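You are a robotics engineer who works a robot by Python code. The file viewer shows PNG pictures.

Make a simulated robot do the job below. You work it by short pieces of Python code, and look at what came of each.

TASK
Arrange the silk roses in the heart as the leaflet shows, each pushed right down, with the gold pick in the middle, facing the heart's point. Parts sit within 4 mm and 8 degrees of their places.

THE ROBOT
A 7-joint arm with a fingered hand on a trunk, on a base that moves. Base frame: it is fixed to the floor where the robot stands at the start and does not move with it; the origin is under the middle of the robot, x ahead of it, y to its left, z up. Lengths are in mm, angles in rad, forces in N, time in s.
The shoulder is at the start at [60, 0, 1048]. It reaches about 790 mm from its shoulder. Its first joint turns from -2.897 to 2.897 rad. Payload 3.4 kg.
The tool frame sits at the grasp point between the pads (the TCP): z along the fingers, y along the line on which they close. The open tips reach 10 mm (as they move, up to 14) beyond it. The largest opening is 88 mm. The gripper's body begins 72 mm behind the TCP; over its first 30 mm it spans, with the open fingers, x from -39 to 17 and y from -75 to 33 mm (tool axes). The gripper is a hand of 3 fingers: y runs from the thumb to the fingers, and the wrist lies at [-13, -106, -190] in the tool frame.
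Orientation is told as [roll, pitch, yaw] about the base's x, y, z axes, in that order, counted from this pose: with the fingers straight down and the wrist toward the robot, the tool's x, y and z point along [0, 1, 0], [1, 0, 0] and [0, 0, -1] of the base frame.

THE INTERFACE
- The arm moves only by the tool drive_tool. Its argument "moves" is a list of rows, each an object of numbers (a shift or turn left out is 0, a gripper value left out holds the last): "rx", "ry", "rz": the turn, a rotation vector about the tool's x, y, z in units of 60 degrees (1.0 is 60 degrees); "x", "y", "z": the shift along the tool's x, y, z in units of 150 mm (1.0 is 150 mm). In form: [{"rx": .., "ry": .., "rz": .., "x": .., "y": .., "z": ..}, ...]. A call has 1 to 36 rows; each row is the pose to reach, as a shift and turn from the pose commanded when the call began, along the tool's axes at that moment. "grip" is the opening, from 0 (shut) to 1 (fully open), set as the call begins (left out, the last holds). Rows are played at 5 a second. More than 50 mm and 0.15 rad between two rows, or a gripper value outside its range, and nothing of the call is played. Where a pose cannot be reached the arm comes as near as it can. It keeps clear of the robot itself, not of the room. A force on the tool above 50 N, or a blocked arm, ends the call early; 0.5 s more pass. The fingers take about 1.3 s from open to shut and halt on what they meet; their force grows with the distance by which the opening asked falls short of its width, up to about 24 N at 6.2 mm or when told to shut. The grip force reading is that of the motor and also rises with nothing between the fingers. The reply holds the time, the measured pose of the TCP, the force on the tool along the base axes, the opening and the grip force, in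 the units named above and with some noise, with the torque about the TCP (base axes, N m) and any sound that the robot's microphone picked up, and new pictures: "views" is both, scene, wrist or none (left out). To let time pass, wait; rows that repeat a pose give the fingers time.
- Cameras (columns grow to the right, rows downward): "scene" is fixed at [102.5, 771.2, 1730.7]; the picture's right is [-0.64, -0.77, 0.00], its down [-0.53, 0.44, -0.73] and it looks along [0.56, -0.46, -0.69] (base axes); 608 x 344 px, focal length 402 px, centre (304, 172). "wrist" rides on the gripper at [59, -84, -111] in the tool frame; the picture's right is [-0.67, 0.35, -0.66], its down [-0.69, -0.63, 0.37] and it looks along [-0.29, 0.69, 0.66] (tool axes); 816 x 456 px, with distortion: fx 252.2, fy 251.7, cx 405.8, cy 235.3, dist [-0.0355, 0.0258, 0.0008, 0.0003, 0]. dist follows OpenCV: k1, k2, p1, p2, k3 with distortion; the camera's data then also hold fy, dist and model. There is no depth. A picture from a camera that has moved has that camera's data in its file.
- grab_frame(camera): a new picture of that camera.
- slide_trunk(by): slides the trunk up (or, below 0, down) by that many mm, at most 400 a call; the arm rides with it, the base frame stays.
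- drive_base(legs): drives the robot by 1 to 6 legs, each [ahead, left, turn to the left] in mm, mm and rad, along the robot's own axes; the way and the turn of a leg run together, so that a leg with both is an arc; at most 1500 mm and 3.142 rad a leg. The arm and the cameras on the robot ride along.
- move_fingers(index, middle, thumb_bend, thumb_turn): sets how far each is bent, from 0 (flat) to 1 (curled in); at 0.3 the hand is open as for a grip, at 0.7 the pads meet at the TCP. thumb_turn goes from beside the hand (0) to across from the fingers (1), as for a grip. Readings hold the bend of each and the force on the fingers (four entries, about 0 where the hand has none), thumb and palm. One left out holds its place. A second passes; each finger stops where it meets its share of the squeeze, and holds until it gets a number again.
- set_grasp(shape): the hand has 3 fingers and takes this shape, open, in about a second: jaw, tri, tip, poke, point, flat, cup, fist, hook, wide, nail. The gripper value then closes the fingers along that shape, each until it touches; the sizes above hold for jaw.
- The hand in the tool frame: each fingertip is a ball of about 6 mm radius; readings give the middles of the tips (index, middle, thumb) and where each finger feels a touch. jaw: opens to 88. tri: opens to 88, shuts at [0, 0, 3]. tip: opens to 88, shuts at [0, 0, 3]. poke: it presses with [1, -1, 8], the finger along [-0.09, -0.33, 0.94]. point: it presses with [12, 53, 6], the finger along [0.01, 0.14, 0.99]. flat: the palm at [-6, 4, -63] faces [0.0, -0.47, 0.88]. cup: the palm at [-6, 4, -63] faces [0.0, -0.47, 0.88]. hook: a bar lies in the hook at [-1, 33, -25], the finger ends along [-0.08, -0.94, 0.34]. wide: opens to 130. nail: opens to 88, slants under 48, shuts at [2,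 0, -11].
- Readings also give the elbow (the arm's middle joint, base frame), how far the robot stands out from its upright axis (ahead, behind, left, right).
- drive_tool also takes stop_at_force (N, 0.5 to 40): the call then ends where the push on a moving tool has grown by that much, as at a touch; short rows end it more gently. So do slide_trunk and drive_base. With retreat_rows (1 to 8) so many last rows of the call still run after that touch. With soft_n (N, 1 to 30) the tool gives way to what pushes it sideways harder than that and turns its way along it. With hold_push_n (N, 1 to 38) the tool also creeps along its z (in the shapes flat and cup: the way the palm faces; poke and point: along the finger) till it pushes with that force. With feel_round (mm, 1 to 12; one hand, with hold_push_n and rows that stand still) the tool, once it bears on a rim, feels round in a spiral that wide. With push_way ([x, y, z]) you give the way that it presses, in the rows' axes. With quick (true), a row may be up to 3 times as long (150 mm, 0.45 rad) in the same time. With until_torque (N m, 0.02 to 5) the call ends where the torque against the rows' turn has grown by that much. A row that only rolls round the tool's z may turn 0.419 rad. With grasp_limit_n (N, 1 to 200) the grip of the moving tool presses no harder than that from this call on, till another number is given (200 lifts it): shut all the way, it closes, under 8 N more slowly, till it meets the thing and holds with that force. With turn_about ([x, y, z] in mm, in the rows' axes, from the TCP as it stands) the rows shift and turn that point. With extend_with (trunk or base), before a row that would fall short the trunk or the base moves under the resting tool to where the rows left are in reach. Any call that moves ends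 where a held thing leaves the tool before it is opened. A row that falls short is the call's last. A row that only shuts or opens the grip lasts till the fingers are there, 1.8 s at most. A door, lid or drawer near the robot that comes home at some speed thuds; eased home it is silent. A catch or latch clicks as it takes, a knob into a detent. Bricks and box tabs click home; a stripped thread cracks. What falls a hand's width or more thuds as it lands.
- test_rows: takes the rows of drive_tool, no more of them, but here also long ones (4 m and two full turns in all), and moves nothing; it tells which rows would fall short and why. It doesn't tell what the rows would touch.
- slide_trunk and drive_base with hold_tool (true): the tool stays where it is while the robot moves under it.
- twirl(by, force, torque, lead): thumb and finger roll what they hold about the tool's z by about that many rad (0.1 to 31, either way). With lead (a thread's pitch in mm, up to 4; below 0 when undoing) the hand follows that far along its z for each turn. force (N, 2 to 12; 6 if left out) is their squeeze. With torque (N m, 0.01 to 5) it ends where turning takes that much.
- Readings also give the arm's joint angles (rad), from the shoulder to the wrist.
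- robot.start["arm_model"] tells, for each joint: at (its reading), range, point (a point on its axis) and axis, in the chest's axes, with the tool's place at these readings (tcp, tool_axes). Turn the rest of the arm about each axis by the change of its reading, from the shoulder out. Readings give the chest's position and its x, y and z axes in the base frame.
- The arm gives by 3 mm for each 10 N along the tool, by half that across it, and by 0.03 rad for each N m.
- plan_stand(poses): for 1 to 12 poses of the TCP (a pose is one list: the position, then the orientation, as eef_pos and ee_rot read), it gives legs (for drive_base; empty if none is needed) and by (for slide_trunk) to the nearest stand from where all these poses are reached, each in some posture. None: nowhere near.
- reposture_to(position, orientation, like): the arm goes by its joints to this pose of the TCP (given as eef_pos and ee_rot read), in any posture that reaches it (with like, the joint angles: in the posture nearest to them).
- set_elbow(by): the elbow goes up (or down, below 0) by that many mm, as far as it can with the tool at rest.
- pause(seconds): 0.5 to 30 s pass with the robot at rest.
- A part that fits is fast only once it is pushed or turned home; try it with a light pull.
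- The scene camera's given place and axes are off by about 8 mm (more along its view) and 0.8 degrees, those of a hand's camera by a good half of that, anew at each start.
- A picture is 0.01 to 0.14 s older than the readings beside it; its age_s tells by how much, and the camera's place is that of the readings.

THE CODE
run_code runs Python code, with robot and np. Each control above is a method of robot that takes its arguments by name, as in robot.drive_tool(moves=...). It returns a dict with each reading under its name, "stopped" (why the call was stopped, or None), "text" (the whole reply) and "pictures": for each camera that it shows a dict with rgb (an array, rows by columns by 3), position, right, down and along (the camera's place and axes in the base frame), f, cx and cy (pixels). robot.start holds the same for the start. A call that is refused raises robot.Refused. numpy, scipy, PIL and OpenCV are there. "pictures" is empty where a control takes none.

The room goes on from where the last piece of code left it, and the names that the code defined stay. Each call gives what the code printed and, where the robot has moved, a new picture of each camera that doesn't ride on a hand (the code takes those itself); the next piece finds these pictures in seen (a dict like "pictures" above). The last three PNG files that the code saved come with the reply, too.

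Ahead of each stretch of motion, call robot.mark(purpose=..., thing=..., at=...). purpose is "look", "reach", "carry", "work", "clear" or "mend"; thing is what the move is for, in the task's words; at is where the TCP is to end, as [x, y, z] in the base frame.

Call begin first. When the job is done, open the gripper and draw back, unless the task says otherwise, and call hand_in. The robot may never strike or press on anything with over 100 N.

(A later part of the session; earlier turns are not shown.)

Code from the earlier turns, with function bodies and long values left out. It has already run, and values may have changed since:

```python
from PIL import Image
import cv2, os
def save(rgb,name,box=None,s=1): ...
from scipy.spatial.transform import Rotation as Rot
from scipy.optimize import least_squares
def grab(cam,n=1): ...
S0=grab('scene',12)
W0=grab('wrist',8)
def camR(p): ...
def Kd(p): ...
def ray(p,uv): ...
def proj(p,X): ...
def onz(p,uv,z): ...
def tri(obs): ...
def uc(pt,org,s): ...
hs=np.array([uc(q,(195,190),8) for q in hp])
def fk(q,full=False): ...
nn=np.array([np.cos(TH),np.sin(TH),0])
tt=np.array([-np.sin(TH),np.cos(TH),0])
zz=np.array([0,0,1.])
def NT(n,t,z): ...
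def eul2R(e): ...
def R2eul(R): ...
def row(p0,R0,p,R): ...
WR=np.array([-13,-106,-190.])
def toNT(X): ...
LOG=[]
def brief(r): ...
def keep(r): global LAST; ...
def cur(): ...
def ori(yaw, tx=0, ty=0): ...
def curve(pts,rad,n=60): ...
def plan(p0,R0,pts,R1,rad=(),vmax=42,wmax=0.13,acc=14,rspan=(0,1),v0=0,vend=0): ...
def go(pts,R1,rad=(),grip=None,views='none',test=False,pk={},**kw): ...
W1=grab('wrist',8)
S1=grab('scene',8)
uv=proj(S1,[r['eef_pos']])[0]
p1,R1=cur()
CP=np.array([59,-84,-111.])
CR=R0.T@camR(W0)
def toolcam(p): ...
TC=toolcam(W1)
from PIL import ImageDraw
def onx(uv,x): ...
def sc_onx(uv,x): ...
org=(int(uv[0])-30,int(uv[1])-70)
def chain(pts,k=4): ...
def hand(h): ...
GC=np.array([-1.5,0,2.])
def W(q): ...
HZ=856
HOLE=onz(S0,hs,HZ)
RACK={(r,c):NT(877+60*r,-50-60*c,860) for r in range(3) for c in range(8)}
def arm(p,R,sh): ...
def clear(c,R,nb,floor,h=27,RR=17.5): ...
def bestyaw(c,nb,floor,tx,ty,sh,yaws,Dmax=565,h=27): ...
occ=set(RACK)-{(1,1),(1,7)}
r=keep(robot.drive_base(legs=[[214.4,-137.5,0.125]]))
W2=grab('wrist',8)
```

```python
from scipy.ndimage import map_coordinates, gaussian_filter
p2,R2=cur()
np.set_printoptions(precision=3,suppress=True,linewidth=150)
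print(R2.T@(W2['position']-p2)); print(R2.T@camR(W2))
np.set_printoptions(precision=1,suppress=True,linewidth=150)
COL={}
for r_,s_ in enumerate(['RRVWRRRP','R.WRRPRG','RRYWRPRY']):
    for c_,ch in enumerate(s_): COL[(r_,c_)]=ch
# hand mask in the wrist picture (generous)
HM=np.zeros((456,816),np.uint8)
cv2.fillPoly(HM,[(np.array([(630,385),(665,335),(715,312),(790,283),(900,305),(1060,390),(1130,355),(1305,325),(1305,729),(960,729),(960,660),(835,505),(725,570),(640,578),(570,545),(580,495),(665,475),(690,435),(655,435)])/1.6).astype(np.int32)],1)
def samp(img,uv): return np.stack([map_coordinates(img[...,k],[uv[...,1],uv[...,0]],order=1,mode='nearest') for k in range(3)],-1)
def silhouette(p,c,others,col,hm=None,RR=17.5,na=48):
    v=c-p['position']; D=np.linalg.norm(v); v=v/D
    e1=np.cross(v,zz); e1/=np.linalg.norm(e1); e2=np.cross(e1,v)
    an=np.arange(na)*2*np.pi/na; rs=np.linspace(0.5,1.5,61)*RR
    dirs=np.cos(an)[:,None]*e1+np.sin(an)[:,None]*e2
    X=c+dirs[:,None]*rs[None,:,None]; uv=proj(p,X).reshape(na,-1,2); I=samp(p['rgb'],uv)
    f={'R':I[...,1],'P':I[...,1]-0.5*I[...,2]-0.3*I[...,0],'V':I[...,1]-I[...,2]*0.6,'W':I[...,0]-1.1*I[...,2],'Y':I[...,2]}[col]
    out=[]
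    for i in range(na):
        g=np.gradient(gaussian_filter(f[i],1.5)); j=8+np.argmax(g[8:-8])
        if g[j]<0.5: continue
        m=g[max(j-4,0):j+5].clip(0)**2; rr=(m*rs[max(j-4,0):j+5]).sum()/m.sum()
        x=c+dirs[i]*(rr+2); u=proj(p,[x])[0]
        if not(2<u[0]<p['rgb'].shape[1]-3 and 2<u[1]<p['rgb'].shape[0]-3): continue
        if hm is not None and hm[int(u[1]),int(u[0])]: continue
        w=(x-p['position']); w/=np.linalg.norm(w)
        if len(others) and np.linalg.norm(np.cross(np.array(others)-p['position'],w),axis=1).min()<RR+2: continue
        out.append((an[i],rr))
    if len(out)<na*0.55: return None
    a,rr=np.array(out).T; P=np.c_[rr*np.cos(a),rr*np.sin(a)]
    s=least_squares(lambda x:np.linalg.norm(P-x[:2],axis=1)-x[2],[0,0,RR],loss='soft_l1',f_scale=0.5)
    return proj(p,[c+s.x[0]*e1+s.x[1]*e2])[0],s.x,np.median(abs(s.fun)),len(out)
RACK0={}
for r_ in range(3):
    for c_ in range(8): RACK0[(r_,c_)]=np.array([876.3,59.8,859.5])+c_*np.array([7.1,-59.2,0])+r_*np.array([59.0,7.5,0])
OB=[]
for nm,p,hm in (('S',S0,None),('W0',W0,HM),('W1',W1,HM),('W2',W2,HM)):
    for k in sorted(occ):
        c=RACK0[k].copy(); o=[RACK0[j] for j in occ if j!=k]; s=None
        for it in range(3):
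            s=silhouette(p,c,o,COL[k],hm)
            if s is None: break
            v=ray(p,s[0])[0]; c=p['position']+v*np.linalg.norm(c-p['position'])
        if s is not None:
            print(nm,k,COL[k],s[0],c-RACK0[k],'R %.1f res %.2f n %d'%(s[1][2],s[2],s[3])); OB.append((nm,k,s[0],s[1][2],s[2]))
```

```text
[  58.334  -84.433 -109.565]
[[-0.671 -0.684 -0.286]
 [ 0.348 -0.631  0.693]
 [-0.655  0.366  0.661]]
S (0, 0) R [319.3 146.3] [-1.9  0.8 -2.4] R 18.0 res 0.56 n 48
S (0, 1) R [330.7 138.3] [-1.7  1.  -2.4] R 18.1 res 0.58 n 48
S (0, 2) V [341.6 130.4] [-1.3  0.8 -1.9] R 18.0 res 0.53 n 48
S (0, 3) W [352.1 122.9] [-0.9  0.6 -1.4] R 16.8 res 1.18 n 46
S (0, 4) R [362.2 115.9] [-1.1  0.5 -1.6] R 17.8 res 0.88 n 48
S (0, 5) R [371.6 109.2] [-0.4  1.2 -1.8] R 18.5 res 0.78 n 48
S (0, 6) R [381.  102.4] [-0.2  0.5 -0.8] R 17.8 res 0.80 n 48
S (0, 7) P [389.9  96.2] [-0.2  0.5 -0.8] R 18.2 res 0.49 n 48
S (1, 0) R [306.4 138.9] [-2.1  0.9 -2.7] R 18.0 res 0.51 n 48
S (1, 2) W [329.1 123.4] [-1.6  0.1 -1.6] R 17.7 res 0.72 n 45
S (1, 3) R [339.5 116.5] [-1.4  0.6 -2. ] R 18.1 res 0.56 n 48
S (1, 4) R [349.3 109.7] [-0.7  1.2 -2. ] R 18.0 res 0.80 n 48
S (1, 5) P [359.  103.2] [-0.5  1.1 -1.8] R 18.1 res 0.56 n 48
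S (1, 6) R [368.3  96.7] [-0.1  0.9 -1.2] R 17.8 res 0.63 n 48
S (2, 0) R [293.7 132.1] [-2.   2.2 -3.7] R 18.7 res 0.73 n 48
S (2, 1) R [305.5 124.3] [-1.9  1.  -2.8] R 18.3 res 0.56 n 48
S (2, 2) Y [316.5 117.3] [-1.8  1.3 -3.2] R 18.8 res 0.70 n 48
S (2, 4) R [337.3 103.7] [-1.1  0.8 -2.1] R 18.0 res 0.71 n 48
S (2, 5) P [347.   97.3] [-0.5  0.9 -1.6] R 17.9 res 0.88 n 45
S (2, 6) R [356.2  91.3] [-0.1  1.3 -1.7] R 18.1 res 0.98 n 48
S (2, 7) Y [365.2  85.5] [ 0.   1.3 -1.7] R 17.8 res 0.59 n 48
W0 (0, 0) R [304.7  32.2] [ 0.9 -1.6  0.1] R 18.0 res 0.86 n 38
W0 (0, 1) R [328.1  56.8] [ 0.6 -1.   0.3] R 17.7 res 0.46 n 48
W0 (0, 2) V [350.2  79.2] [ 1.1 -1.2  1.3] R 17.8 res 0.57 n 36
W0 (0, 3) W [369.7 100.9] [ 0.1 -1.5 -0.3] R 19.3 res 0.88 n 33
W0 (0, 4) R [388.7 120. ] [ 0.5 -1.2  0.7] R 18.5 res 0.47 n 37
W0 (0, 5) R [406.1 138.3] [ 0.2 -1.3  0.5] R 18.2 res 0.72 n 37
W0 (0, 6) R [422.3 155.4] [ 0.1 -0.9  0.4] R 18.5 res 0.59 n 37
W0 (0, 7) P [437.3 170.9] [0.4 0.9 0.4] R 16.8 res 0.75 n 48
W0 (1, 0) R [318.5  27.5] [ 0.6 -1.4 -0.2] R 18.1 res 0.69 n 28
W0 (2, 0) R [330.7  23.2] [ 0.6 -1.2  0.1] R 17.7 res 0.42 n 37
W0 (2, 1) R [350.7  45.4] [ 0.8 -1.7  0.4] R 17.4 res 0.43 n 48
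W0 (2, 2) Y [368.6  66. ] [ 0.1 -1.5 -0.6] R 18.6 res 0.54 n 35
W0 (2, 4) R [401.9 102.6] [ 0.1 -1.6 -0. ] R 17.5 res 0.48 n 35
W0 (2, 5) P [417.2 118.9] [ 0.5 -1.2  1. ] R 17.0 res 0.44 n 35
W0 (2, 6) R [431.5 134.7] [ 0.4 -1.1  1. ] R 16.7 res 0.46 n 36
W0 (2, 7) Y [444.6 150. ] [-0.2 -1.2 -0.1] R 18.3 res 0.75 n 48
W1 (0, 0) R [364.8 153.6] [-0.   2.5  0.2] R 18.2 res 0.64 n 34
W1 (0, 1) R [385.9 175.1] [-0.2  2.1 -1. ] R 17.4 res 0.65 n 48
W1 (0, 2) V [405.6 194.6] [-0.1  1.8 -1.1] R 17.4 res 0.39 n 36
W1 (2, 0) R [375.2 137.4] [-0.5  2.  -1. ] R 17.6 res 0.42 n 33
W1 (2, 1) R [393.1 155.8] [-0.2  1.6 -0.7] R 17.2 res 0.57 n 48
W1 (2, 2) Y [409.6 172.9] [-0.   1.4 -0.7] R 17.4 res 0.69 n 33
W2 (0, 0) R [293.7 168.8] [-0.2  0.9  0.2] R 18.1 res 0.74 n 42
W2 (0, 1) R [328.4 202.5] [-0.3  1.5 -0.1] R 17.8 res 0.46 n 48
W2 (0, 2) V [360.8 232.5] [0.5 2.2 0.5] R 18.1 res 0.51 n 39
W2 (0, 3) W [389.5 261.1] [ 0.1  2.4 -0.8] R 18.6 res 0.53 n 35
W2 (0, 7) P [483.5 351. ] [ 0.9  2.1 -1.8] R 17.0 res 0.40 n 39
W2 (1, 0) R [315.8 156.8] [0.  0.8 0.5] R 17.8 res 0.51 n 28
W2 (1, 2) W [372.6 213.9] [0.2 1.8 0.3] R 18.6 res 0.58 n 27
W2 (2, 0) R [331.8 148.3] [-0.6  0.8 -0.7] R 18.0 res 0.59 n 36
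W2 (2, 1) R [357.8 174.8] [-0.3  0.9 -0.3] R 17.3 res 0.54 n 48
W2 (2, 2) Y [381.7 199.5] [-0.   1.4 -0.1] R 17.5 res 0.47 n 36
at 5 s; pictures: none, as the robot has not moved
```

```python
PICS={'S':S0,'W0':W0,'W1':W1,'W2':W2}
def corr(p,x):
    q=dict(p); R=camR(p); q['position']=p['position']+R@x[:3]; q['right'],q['down'],q['along']=(R@Rot.from_rotvec(np.array(x[3:6])/1000).as_matrix()).T; return q
def rackpos(x,k,z=None):
    a=x[2]/1000; u=np.array([np.cos(a),np.sin(a),0]); v=np.array([np.sin(a),-np.cos(a),0])
    return np.array([x[0],x[1],x[3] if z is None else z])+k[0]*x[4]*u+k[1]*x[4]*v
def res1(x):
    r=[]
    C={n:corr(p,x[6:12] if n=='S' else x[:6]) for n,p in PICS.items()}
    for nm,k,uv,rad,rs in OB:
        r+=list((proj(C[nm],[rackpos(x[12:],k)])[0]-uv)/(0.2 if nm=='S' else 0.4))
    return np.r_[r,x[:3]/3,x[3:6]/6,x[6:9]/6,x[9:12]/10,(x[16]-60)/0.3]
s=least_squares(res1,np.r_[np.zeros(12),876,60,120,860,60],loss='soft_l1')
X1=s.x; print(X1); print(np.sqrt(np.diag(np.linalg.inv(s.jac.T@s.jac)))); print(np.sqrt(np.mean(s.fun**2)))
print(toNT(rackpos(X1[12:],(0,3))),toNT(rackpos(X1[12:],(2,3))))
np.set_printoptions(precision=4,suppress=True,linewidth=150)
for Wq,L in ((W1,LOG[0]),(W2,LOG[1])):
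    Rc=np.array(L['chest axes']).T; print(Rc.T@(Wq['position']-L['chest position']),Rc.T@Wq['along'],Rc.T@Wq['right'])
    pf,Rf=fk(L['joint angles']); print(' fk',pf,Rc.T@(np.array(L['eef_pos'])-L['chest position']), (Rc@Rf).T@(Wq['position']-Rc@pf-L['chest position']))
np.set_printoptions(precision=1,suppress=True,linewidth=150)
```

```text
[  0.5   1.8   1.1   1.6  -1.4  -2.8   0.7   3.3  -2.7   3.6  -4.4   7.1 880.5  61.2 123.7 855.1  60.1]
[2.8 3.1 1.9 1.9 1.7 1.3 4.4 4.4 4.4 2.8 3.  3.  2.1 3.2 2.7 3.  0.1]
0.5563161014074469
[ 881.  -229.4  855.1] [1001.2 -229.6  855.1]
[384.9092  38.2908  18.1267] [ 0.8405 -0.2864 -0.4602] [ 0.1668 -0.6712  0.7223]
 fk [495.612  -20.8703 -67.9985] [494.7662 -22.1662 -67.8585] [  58.9925  -85.0797 -111.598 ]
[385.7818  38.2191  15.9114] [ 0.8402 -0.2872 -0.4599] [ 0.1664 -0.671   0.7226]
 fk [495.8388 -20.9179 -67.6293] [495.5669 -20.2669 -68.1199] [  59.1651  -84.92   -108.9383]
at 5 s; pictures: none, as the robot has not moved
```

```python
XR=X1[12:].copy(); XW=X1[:6].copy(); XS=X1[6:12].copy()
k=(0,3); c=rackpos(XR,k); Rg=ori(22,15)
pg=c-Rg@GC; ph=pg-45*Rg[:,2]
robot.mark(purpose='reach',thing='white rose',at=pg.tolist())
r=go([ph-30*Rg[:,2],ph],Rg,rad=[(60,28)],pk=dict(rspan=(0,0.85)))
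print(r['joint angles'],r['chest position'],toNT(ph))
W3=grab('wrist',8); PICS['W3']=W3
p3,R3=cur(); print(R3.T@(W3['position']-p3), np.round(R3.T@W3['along'],4))
save(W3['rgb'],'a.png',None,1.6)
save(W3['rgb'],'b.png',(220,130,480,380),4.2)
```

```text
t 7.0 stop None | NT [ 868.8 -233.3  900.5] rot [-0.002, -0.259, 0.509] F [0.0, 0.0, 0.1] M [0.03, -0.02, 0.01] w 50.3 gf 0.1 [0.0, 0.1, 0.0, 0.1, 0.0, 0.1]
[0.37, 0.827, 0.084, 1.328, 1.152, 0.534, -1.62] [222.3, -122.3, 1047.7] [ 869.1 -232.6  900.5]
[  58.3  -84.  -109.1] [-0.3  0.7  0.7]
at 7 s; pictures: scene, a.png, b.png
```

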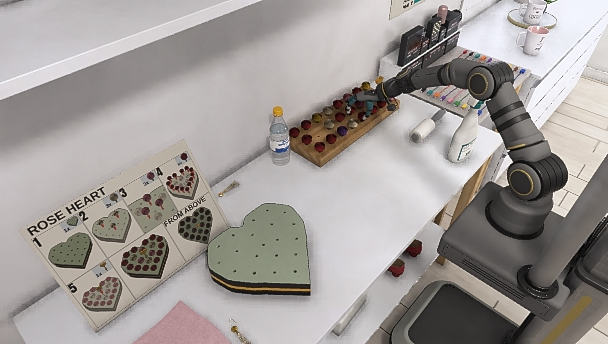

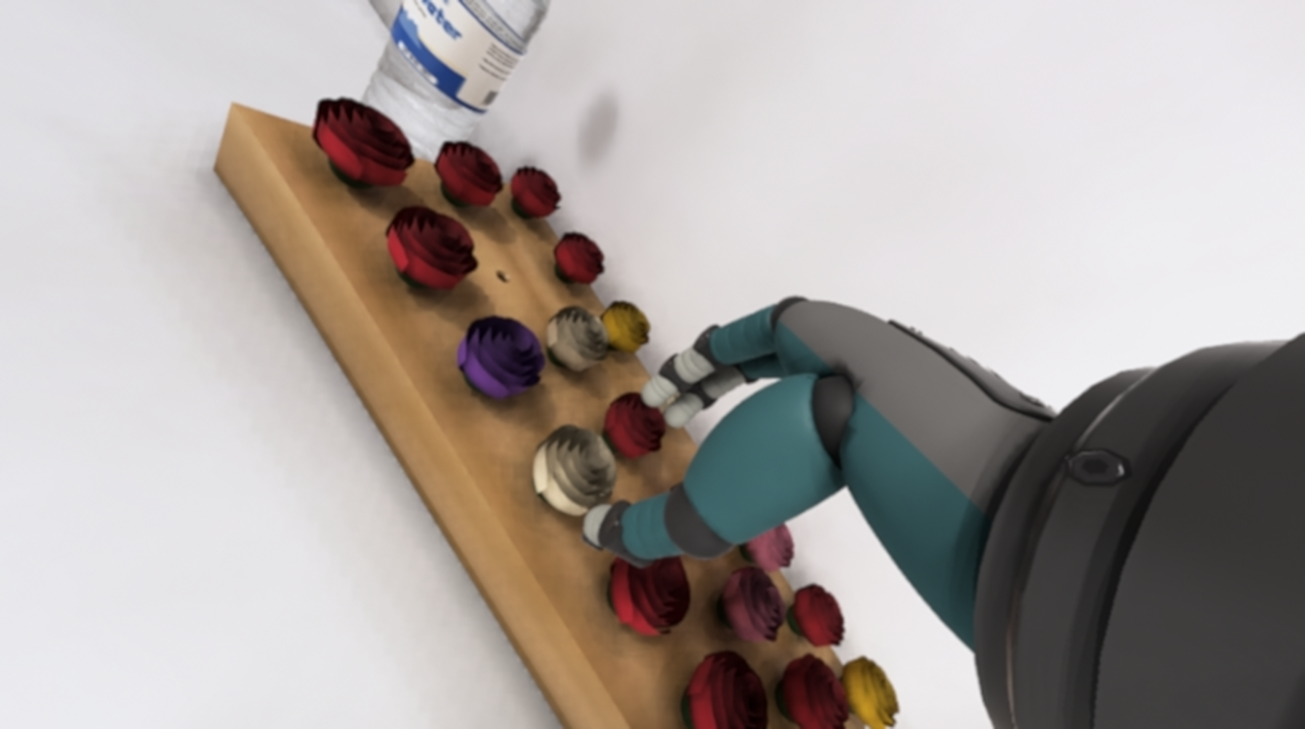

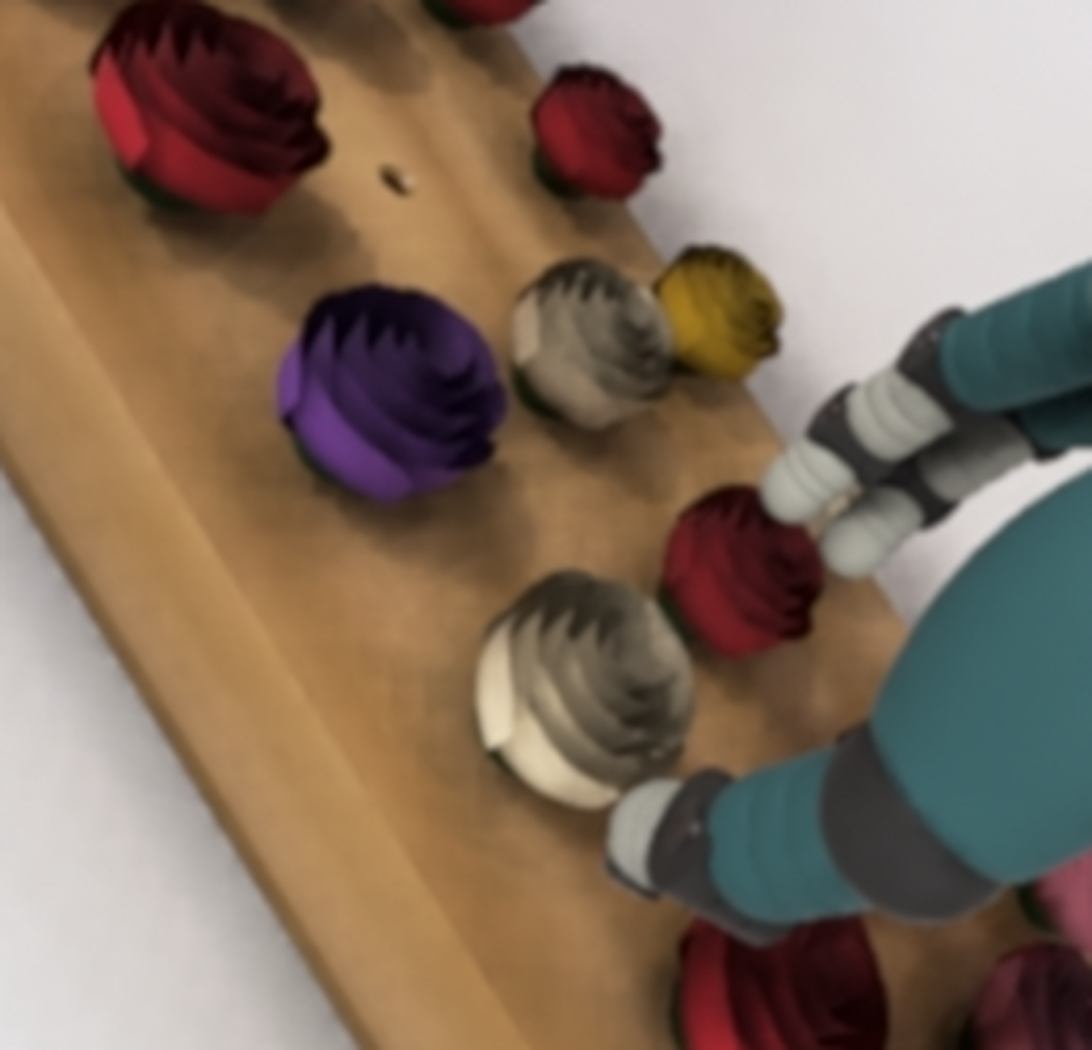

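```python
def addroses(nm,present,hm=HM,maxd=420):
    p=PICS[nm]; pc=corr(p,XW); P={j:rackpos(XR,j) for j in present}
    for k in sorted(present):
        c=P[k].copy(); o=[P[j] for j in present if j!=k]; s=None
        if np.linalg.norm(c-pc['position'])>maxd or (c-pc['position'])@pc['along']<60: continue
        for it in range(3):
            s=silhouette(pc,c,o,COL[k],hm)
            if s is None: break
            v=ray(pc,s[0])[0]; c=pc['position']+v*np.linalg.norm(c-pc['position'])
        if s is not None:
            print(nm,k,COL[k],s[0],toNT(c-P[k]),'R %.1f res %.2f n %d'%(s[1][2],s[2],s[3])); OB.append((nm,k,s[0],s[1][2],s[2]))
addroses('W3',occ)
def mosaic(items,name,half=14,s=10,cols=5):
    T=[]
    for p,uv,marks in items:
        x,y=int(round(uv[0])),int(round(uv[1]))
        im=Image.fromarray(p['rgb'].clip(0,255).astype(np.uint8)).crop((x-half,y-half,x+half+1,y+half+1)).resize(((2*half+1)*s,)*2,Image.BICUBIC)
        d=ImageDraw.Draw(im)
        for m in marks:
            u=(np.array(m)-[x-half,y-half]+0.5)*s; d.line([u[0]-4,u[1],u[0]+4,u[1]],fill='cyan'); d.line([u[0],u[1]-4,u[0],u[1]+4],fill='cyan')
        T.append(im)
    w=T[0].width; M=Image.new('RGB',(w*min(cols,len(T)),w*((len(T)-1)//cols+1)))
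    for i,t in enumerate(T): M.paste(t,(w*(i%cols),w*(i//cols)))
    M.save(name)
it=[]
for z in (834,799):
  for nm in ('S','W0','W1','W2','W3'):
    pc=corr(PICS[nm],XS if nm=='S' else XW); u=proj(pc,[rackpos(XR,(-0.5,-0.5),z)])[0]; it.append((PICS[nm],u,[u])); print(nm,z,u)
mosaic(it,'a.png')
```

```text
W3 (0, 0) R [227.9  92. ] [-0.   0.3  0.4] R 18.4 res 0.74 n 48
W3 (0, 1) R [269.4 156.5] [-0.1  0.6  0.4] R 18.4 res 0.84 n 48
W3 (0, 2) V [313.3 223.1] [0.5 0.8 0.9] R 18.3 res 0.42 n 44
W3 (0, 3) W [358.7 293.5] [0.8 0.7 0.8] R 19.0 res 0.55 n 33
W3 (0, 4) R [405.2 367.7] [-0.  -0.1  0. ] R 18.2 res 0.50 n 30
W3 (0, 5) R [452.9 438.7] [1.2 1.2 0.1] R 17.9 res 0.42 n 29
W3 (1, 0) R [292.4 110.2] [-0.2  0.3  0.1] R 18.3 res 0.62 n 48
W3 (1, 2) W [360.2 212.8] [0.1 0.2 0.3] R 18.9 res 0.97 n 38
W3 (1, 5) P [469.8 377.7] [0.6 0.4 0.5] R 17.5 res 0.59 n 39
W3 (2, 0) R [333.4 121. ] [-0.4  0.8  0.2] R 17.6 res 0.71 n 48
W3 (2, 1) R [360.8 162.5] [-0.4  0.9 -0.1] R 18.2 res 0.68 n 48
W3 (2, 2) Y [389.5 204.7] [-0.2  1.4  0.2] R 18.2 res 0.54 n 37
W3 (2, 6) R [509.4 384.6] [ 0.6  1.1 -0.4] R 18.0 res 0.68 n 43
W3 (2, 7) Y [541.7 431.2] [1.3 1.2 0.3] R 17.2 res 0.55 n 29
S 834 [320.  159.3]
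W0 834 [279.6  30.3]
W1 834 [342.5 155.3]
W2 834 [251.  168.2]
W3 834 [143.3  66. ]
S 799 [319.8 167. ]
W0 799 [274.4  45.4]
W1 799 [331.7 167. ]
W2 799 [238.8 186. ]
W3 799 [132.5 105.1]
at 7 s; pictures: a.png
```

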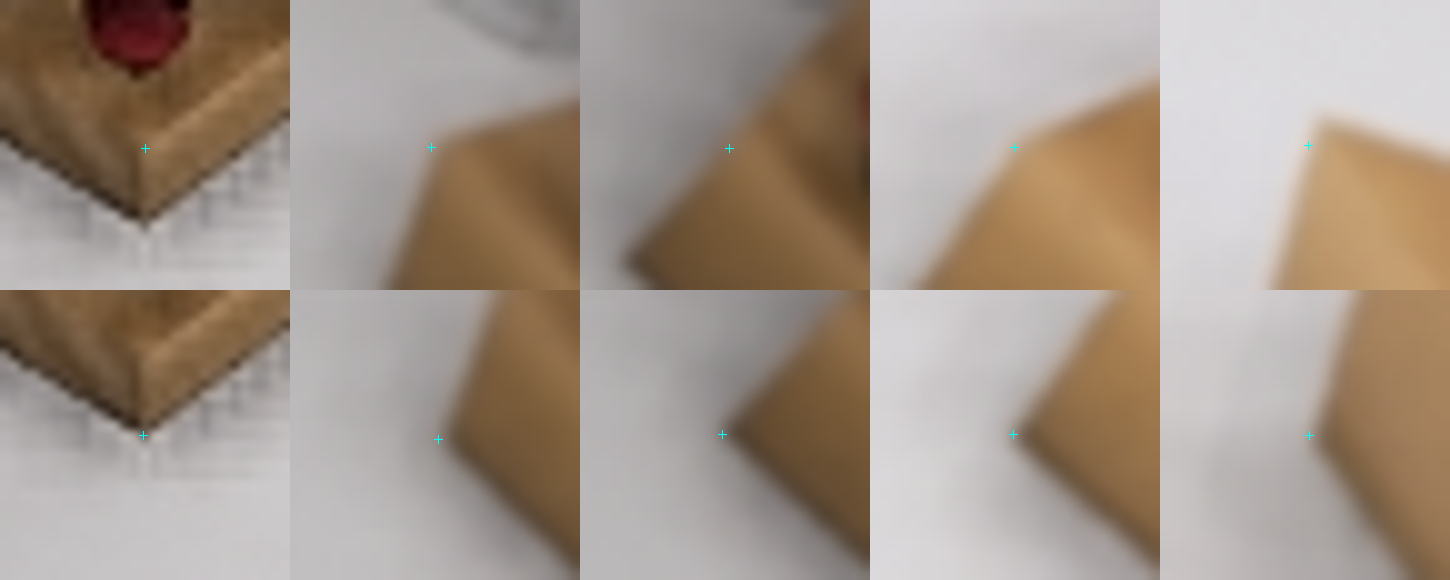

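```python
s=least_squares(res1,X1,loss='soft_l1'); X1=s.x; print(X1); print(np.sqrt(np.diag(np.linalg.inv(s.jac.T@s.jac)))); print(np.sqrt(np.mean(s.fun**2)))
XR=X1[12:].copy(); XW=X1[:6].copy(); XS=X1[6:12].copy()
pc=corr(W3,XW)
hole=uc((396,181),(220,130),4.2)
for z in (834,836,838): print(z,toNT(onz(pc,[hole],z)[0]-rackpos(XR,(1,1),z)))
# rectified side views of several roses, with a mm grid in the vertical plane facing the camera
def sideview(p,c,half=28,s=7,lines=True):
    v=c-p['position']; h=np.cross(v,zz); h/=np.linalg.norm(h)
    g=(np.arange(2*half*s)+0.5)/s-half
    X=c+g[None,:,None]*h-g[:,None,None]*zz
    I=samp(p['rgb'],proj(p,X).reshape(len(g),len(g),2)); I=255*(I/255).clip(0,1)**0.7
    im=Image.fromarray(I.astype(np.uint8)); d=ImageDraw.Draw(im)
    if lines:
      for a in range(-half//10*10+10,half,10):
        for b in range(-half//10*10+10,half,10): d.ellipse([(a+half)*s-1,(b+half)*s-1,(a+half)*s+1,(b+half)*s+1],fill='cyan')
    return im
def tile(T,name,cols=4):
    w,h=T[0].size; M=Image.new('RGB',(w*min(cols,len(T)),h*((len(T)-1)//cols+1)))
    for i,t in enumerate(T): M.paste(t,(w*(i%cols),h*(i//cols)))
    M.save(name)
tile([sideview(pc,rackpos(XR,k)) for k in [(0,0),(0,1),(0,3),(1,0),(2,1),(2,6)]],'a.png',3)
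```

```text
[ -1.1   1.5  -0.3   1.6  -1.2  -3.3   2.4   4.5  -2.9   3.3  -5.4   4.8 878.6  62.5 126.4 854.9  60.1]
[2.5 1.8 1.2 1.2 1.1 0.9 4.  4.4 4.3 2.9 2.9 2.5 0.9 1.2 1.6 2.9 0.1]
0.7953326975548215
834 [1.7 1.6 0. ]
836 [-1.  0.  0.]
838 [-3.6 -1.5  0. ]
at 7 s; pictures: a.png
```

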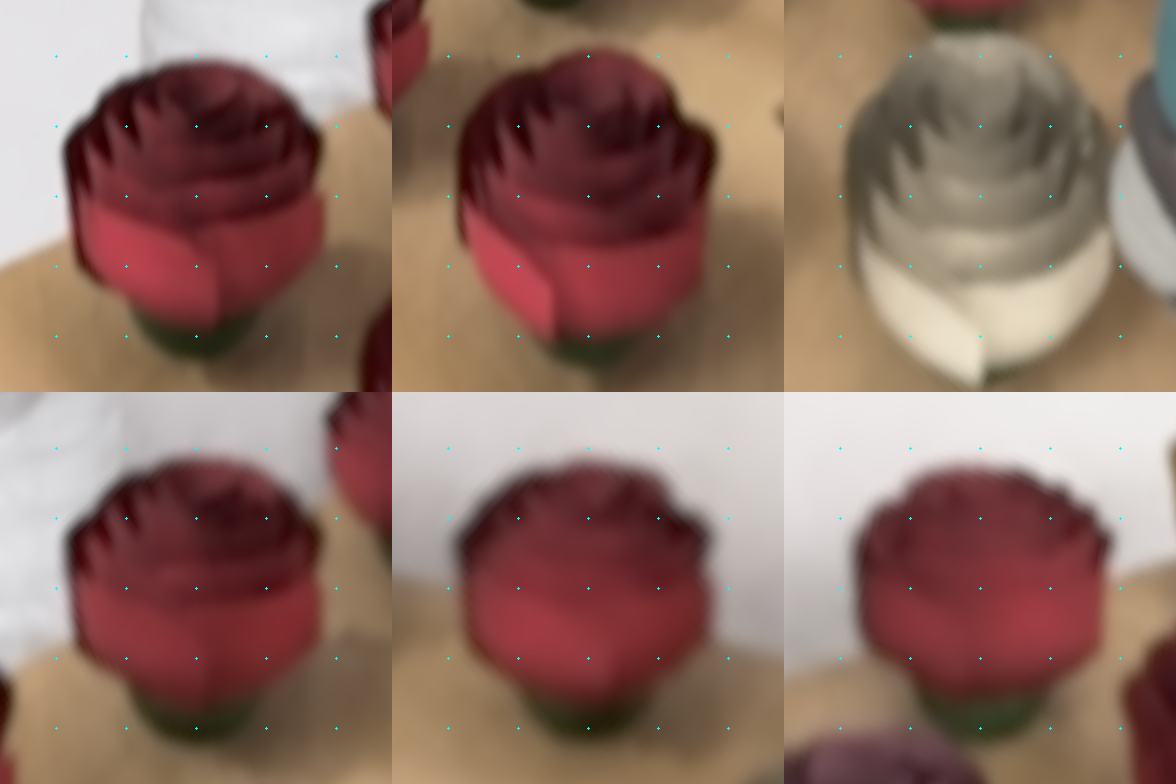

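```python
c=rackpos(XR,(0,3))+0.5*zz; pg=c-Rg@GC
r=go([pg],Rg,pk=dict(vmax=20,acc=8),stop_at_force=5)
print(toNT(pg))
W4=grab('wrist',4); PICS['W4']=W4
if r['stopped'] is None:
    r=keep(robot.drive_tool(moves=[{}],grip=0,grasp_limit_n=12,views='none'))
    print(r['text'])
W5=grab('wrist',4); PICS['W5']=W5
crop=lambda p,box=(290,170,470,370),s=4: Image.fromarray(p['rgb'].clip(0,255).astype(np.uint8)).crop(box).resize((int((box[2]-box[0])*s),int((box[3]-box[1])*s)),Image.BICUBIC)
tile([crop(W4),crop(W5)],'a.png')
print(W4['position'],W5['position'])
```

```text
t 9.5 stop None | NT [ 879.4 -227.3  856.6] rot [0.002, -0.268, 0.507] F [0.5, -0.6, 0.7] M [-0.02, 0.01, -0.01] w 50.3 gf 0.0 [0.0, 0.0, 0.1, 0.2, 1.1, 0.0]
[ 878.8 -226.5  857.3]
t 11.1 stop None | NT [ 879.6 -227.1  856.1] rot [0.002, -0.268, 0.507] F [0.4, 0.0, -0.1] M [-0.01, -0.02, -0.03] w 27.9 gf 9.0 [6.3, 1.8, 0.0, 0.0, 7.8, 0.0]
time_s: 11.1
eef_pos: [901.1, -115.7, 856.1]
ee_rot: [0.002, -0.268, 0.507]
contact_force: [0.4, 0.0, -0.1]
mean force: [0.03, -0.08, 0.21]
moment: [-0.01, -0.02, -0.03]
grip_width: 27.9
finger_force: 9.0
shape: jaw
bend: [0.59, 0.6, 0.55, 1.0]
finger forces: [6.3, 1.8, 0.0, 0.0, 7.8, 0.0]
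fingertips: [[5.9, 18.1, 2.5], [-8.9, 16.8, 3.0], [-0.3, -23.0, 2.4]]
touch: [[5.4, 15.6, 2.3], [-8.2, 12.6, 1.8], [0.0, -18.9, -1.0]]
joint angles: [0.391, 0.953, 0.147, 1.272, 1.208, 0.475, -1.726]
elbow: [507.4, -170.2, 1169.3]
joints allow a turn about the tool's z of: [2.094, -0.698]
trunk travel left (down, up): [-521.0, 69.0]
robot x, y, heading: [218.9, -121.4, 0.124]
stands out: [719.0, 271.0, 275.0, 281.0]
chest position: [222.5, -122.2, 1047.7]
chest axes: [[0.9922, 0.1245, -0.0002], [-0.1245, 0.9922, -0.0002], [0.0001, 0.0003, 1.0]]
[ 775.6 -117.4  940.8] [ 775.8 -117.2  940.5]
at 11 s; pictures: scene, a.png
```

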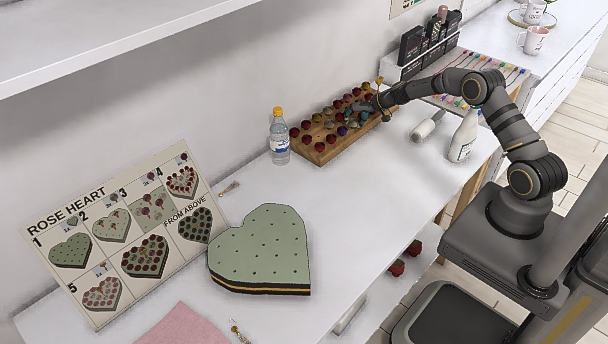

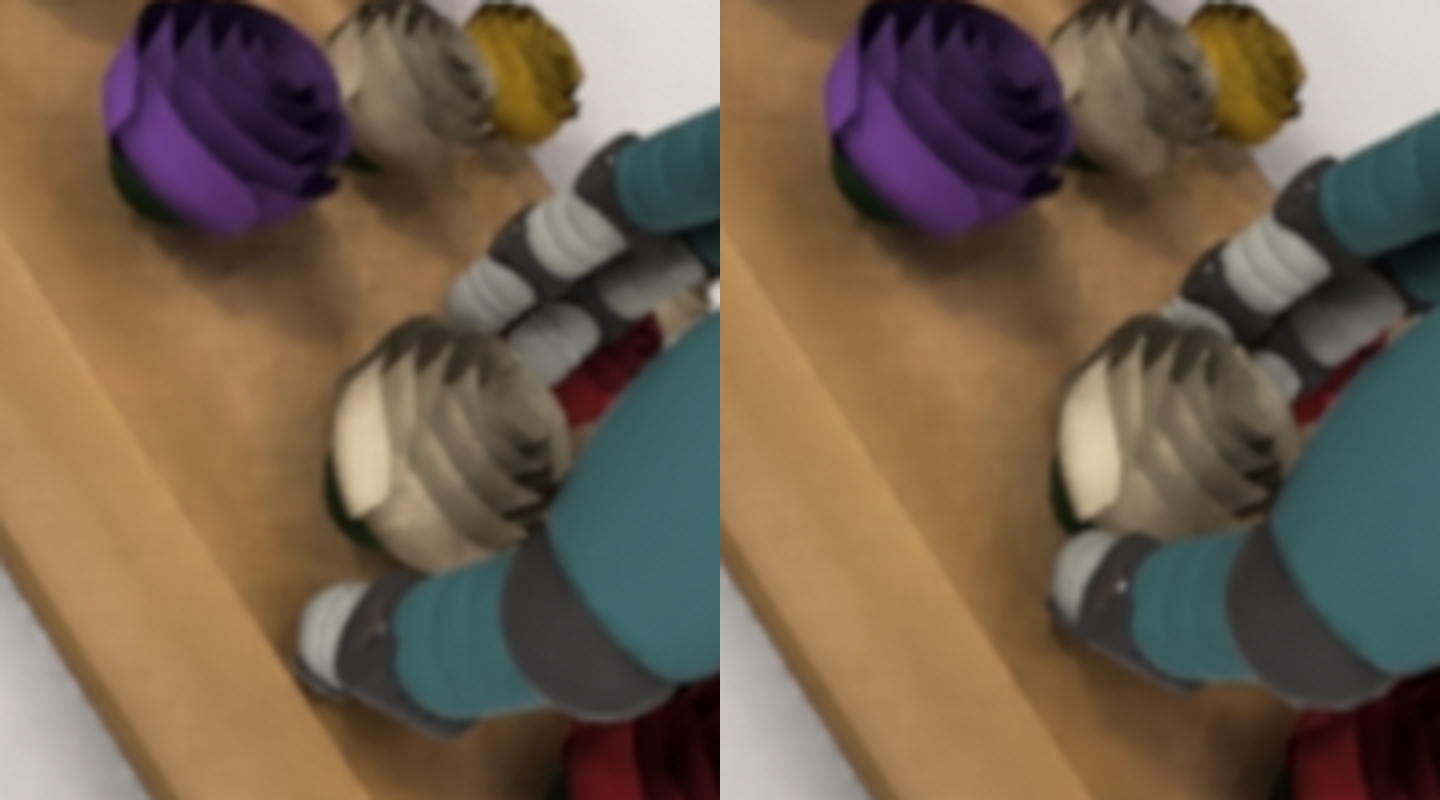

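```python
L=LOG[-2]; print(L['text'])
pp=np.array(L['eef_pos']); RR_=eul2R(L['ee_rot'])
print([toNT(pp+RR_@np.array(t)) for t in L['fingertips']])
if L.get('touch'): print([toNT(pp+RR_@np.array(t)) for t in L['touch'] if t is not None])
L=LOG[-1]; pp=np.array(L['eef_pos']); RR_=eul2R(L['ee_rot'])
print([toNT(pp+RR_@np.array(t)-c) for t in L['fingertips']],[toNT(pp+RR_@np.array(t)-c) for t in L['touch']])
for Wq,L in ((W0,robot.start),(W1,LOG[0]),(W2,LOG[1]),(W3,LOG[2]),(W4,LOG[3]),(W5,LOG[4])):
    RR_=eul2R(L['ee_rot']); print(RR_.T@(Wq['position']-L['eef_pos']),1000*Rot.from_matrix(CR.T@RR_.T@camR(Wq)).as_rotvec())
```

```text
time_s: 9.5
eef_pos: [900.9, -115.9, 856.6]
ee_rot: [0.002, -0.268, 0.507]
contact_force: [0.5, -0.6, 0.7]
moment: [-0.02, 0.01, -0.01]
grip_width: 50.3
finger_force: 0.0
shape: jaw
bend: [0.47, 0.47, 0.46, 1.0]
finger forces: [0.0, 0.0, 0.1, 0.2, 1.1, 0.0]
fingertips: [[4.8, 29.7, 4.3], [-8.7, 30.6, 3.1], [0.6, -30.9, 2.9]]
touch: [-, -, [2.6, -34.5, 10.3]]
joint angles: [0.389, 0.951, 0.143, 1.271, 1.206, 0.476, -1.721]
elbow: [507.4, -170.2, 1169.3]
joints allow a turn about the tool's z of: [2.094, -0.698]
trunk travel left (down, up): [-521.0, 69.0]
robot x, y, heading: [218.9, -121.4, 0.124]
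stands out: [725.0, 271.0, 275.0, 281.0]
chest position: [222.2, -122.3, 1047.7]
chest axes: [[0.9922, 0.1245, 0.0001], [-0.1245, 0.9922, -0.0003], [-0.0001, 0.0003, 1.0]]
[array([ 905.3, -211.8,  860.3]), array([ 910.8, -224.1,  861.7]), array([ 852.3, -237.6,  845.6])]
[array([ 850.1, -236.3,  837.5])]
[array([14.4, 12.8,  3.1]), array([18.9, -1.3,  2.2]), array([-20.1,  -7.7,  -7.7])] [array([12.3, 11.4,  2.6]), array([14.6, -2.3,  2.3]), array([-17.3,  -6.3,  -3.3])]
[  59.2  -84.4 -109.7] [-0.  0.  0.]
[  59.9  -84.4 -111.3] [ 3.5 -3.7  0.9]
[  58.3  -84.4 -109.6] [-0.7 -3.2  0.3]
[  58.3  -84.  -109.1] [-0.5 -1.8 -1.3]
[  59.7  -84.  -110.3] [ 2.5 -2.7 -2.4]
[  59.8  -84.  -110.5] [-0.  -2.5 -3.7]
at 11 s; pictures: none, as the robot has not moved
```

```python
robot.mark(purpose='carry',thing='white rose',at=(HOLE[3]+22*zz).tolist())
p5,R5=cur()
r=go([p5+48*zz],R5,pk=dict(vmax=20,acc=6),stop_at_force=8)
print(r['fingertips'],r.get('touch'))
W6=grab('wrist',6); PICS['W6']=W6
tile([crop(W5,(260,190,460,390),3.6),crop(W6,(260,190,460,390),3.6)],'a.png')
save(W6['rgb'],'b.png',None,1.6)
```

```text
t 13.6 stop None | NT [ 879.2 -226.4  904.3] rot [0.002, -0.268, 0.507] F [-0.6, 0.3, -0.6] M [0.02, 0.01, 0.01] w 25.1 gf 11.6 [9.0, 3.0, 0.0, 0.0, 11.2, 0.0]
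[[5.1, 18.4, 3.5], [-9.8, 16.6, 2.9], [-0.3, -23.0, 2.4]] [[5.5, 15.7, 2.6], [-7.7, 13.2, 1.0], [-0.1, -19.0, -0.6]]
at 14 s; pictures: scene, a.png, b.png
```

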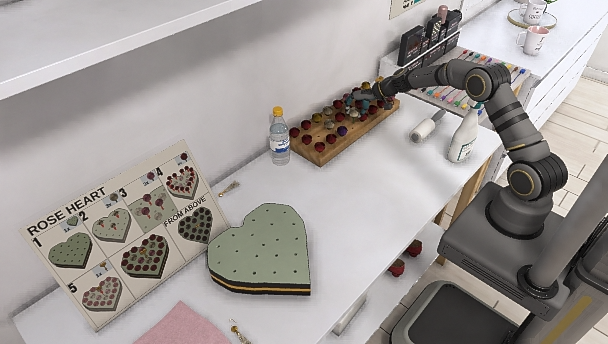

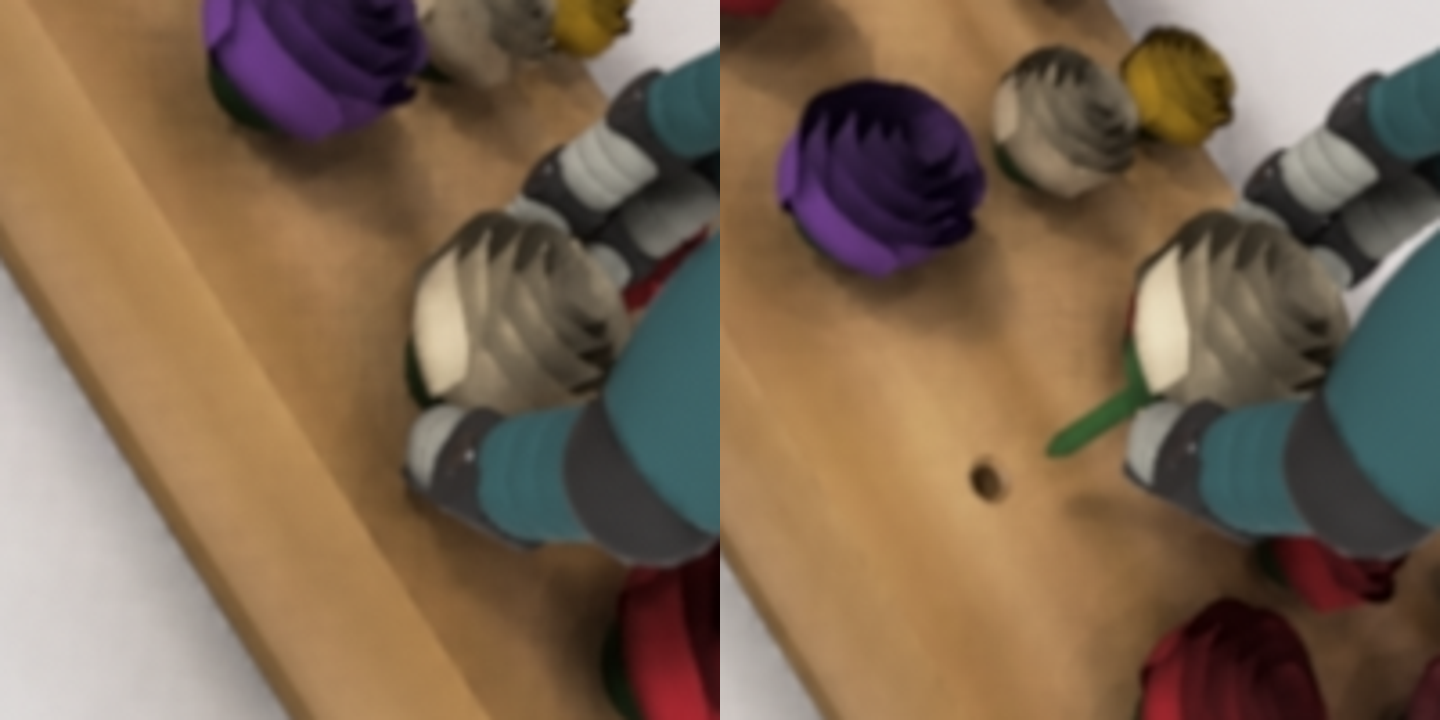

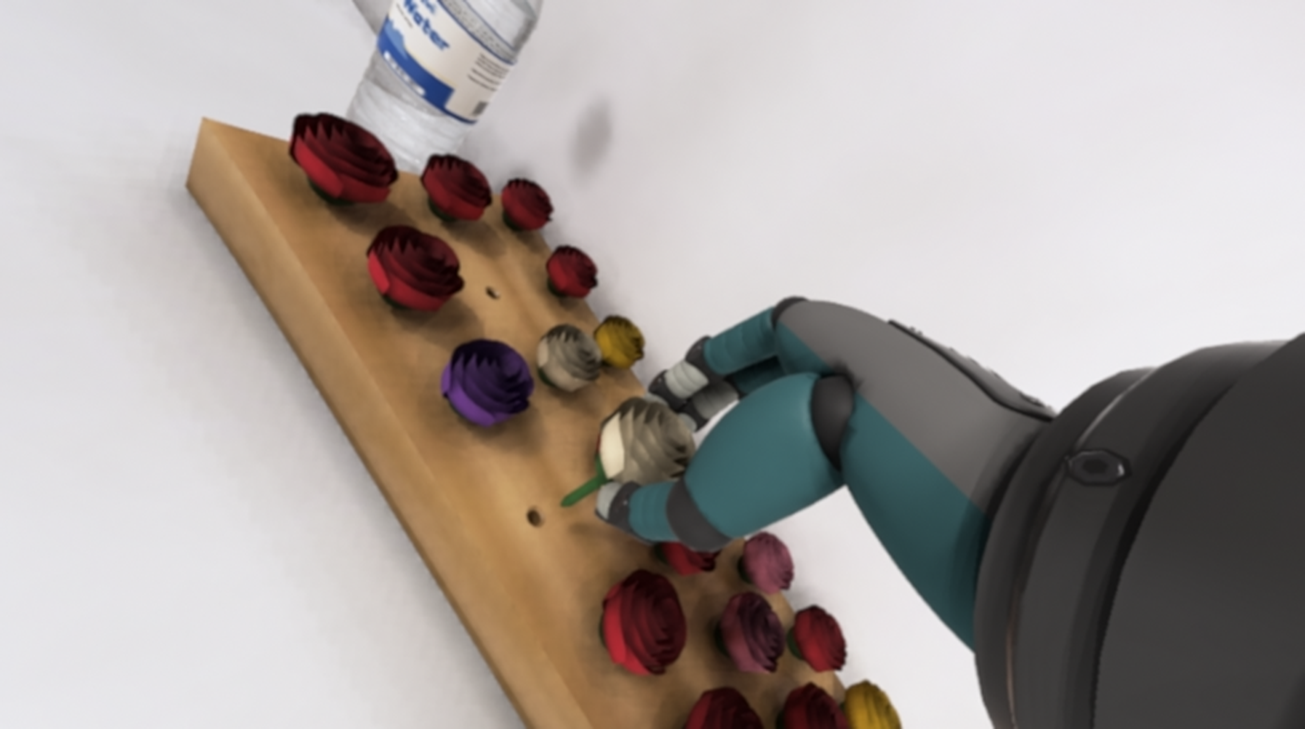

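```python
pc=corr(W6,XW)
h6=uc((268,482),(260,190),3.6); t6=uc((326,456),(260,190),3.6); b6=uc((417,393),(260,190),3.6)
for z in (834,835.3,837): print(z,toNT(onz(pc,[h6],z)[0]-rackpos(XR,(0,3),z)))
hx=onz(pc,[h6],835.3)[0]
def vsvert(pc,uv,hx):
    v=ray(pc,uv)[0]; o=pc['position']; t=((hx-o)[:2]@v[:2])/(v[:2]@v[:2]); X=o+t*v; side=np.cross(v,zz); side/=np.linalg.norm(side)
    return X[2]-hx[2],(X-hx)@side
print('tip',vsvert(pc,t6,hx),'base',vsvert(pc,b6,hx), W6['position']-W5['position'])
tile([sideview(corr(W5,XW),hx+zz*5,40,7),sideview(pc,hx+zz*(5+48),40,7),sideview(pc,hx+zz*20,40,7)],'a.png')
```

```text
834 [ 0.6 -0.9  0. ]
835.3 [-0.5 -0.7  0. ]
837 [-1.9 -0.6  0. ]
tip (np.float64(17.599400348899962), np.float64(1.3789762798200424)) base (np.float64(44.51529891900009), np.float64(-0.0405661991546378)) [-0.2 -0.6 48.4]
at 14 s; pictures: a.png
```

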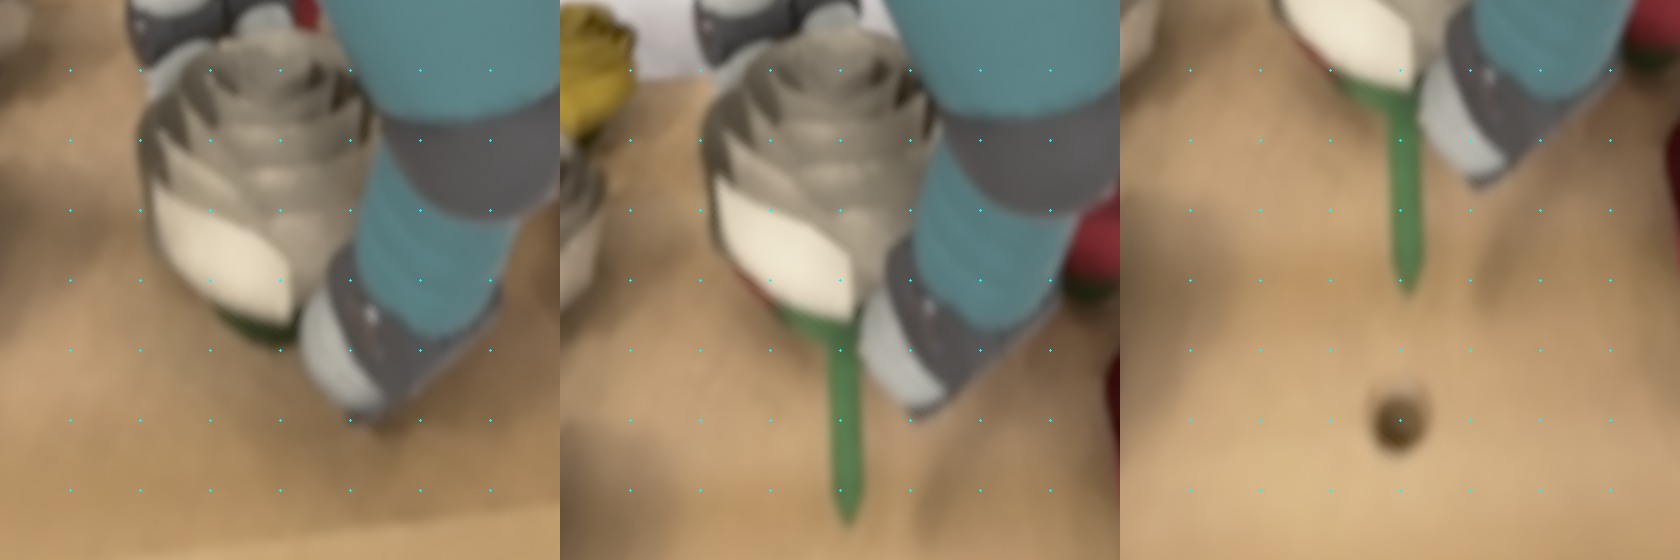

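```python
p6,R6=cur()
HOLE=onz(corr(S0,XS),hs,853)+2.3*zz; print(toNT(HOLE[3]))
Rh=ori(42,15); ph=HOLE[3]+zz*(19+30+25)-Rh@GC
r=go([p6+zz*40-nn*25,ph+zz*12-tt*60,ph],Rh,rad=[(35,100),(100,50)],pk=dict(rspan=(0.05,0.9)))
print(r['joint angles'],r['fingertips'],r.get('touch'))
W7=grab('wrist',8); PICS['W7']=W7
save(W7['rgb'],'a.png',None,1.8)
```

```text
[756.  295.2 855.3]
t 18.0 stop None | NT [754.6 295.4 931.4] rot [-0.001, -0.26, 0.857] F [-0.8, 0.6, -0.3] M [0.01, 0.0, 0.02] w 25.0 gf 11.8 [8.7, 2.9, 0.0, 0.0, 10.6, 0.0]
[-0.92, 0.86, -0.344, 1.203, 0.833, 0.26, -0.634] [[5.1, 18.4, 3.5], [-9.3, 17.3, 3.5], [1.1, -20.7, 2.4]] [[5.4, 15.1, 3.4], [-7.4, 13.2, 1.9], [-0.2, -18.1, -0.9]]
at 18 s; pictures: scene, a.png
```

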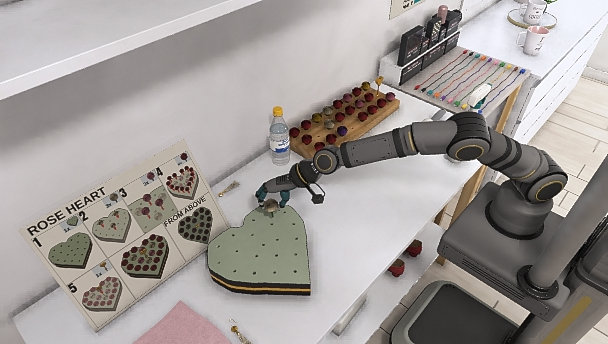

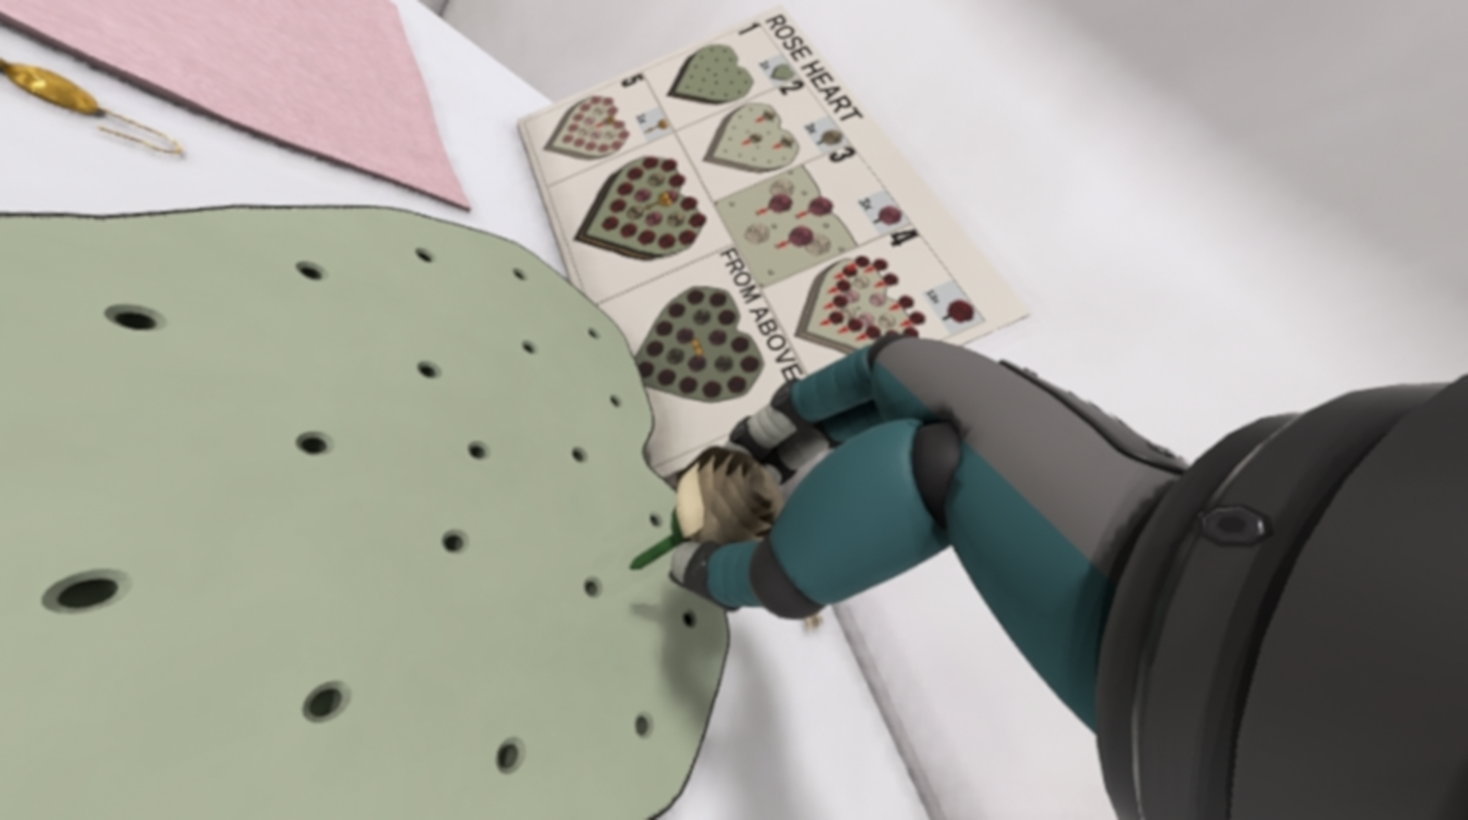

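```python
src=np.float32([uc(q,(0,0),1.8) for q in [(783,7),(1030,318),(660,490),(517,120)]])
pc=corr(W7,XW)
# leaflet plane from the scene corners, rectified with the wrist picture
sc=corr(S0,XS)
bl,_=tri([(sc,uc((243,828),(0,0),2.5)),(pc,src[3])]); tl,_=tri([(sc,uc((48,573),(0,0),2.5)),(pc,src[0])]); tr,_=tri([(sc,uc((460,347),(0,0),2.5)),(pc,src[1])])
print(toNT(bl),toNT(tl),toNT(tr))
u=np.linspace(0,1,1400); v=np.linspace(0,1,1000)
X=tl+u[None,:,None]*(tr-tl)+v[:,None,None]*(bl-tl)
I=samp(W7['rgb'],proj(pc,X).reshape(1000,1400,2)); save(255*(I/255)**0.8,'a.png')
def topview(p,c,half=12,s=10,z=None):
    g=(np.arange(int(2*half*s))+0.5)/s-half
    X=c-g[None,:,None]*tt-g[:,None,None]*nn
    return samp(p['rgb'],proj(p,X).reshape(len(g),len(g),2))
save(topview(pc,NT(705,355,853),150,3.3),'b.png')
```

```text
[855.2 775.6 805.6] [1006.7  776.7 1061.9] [1008.3  360.1 1060.4]
at 18 s; pictures: a.png, b.png
```

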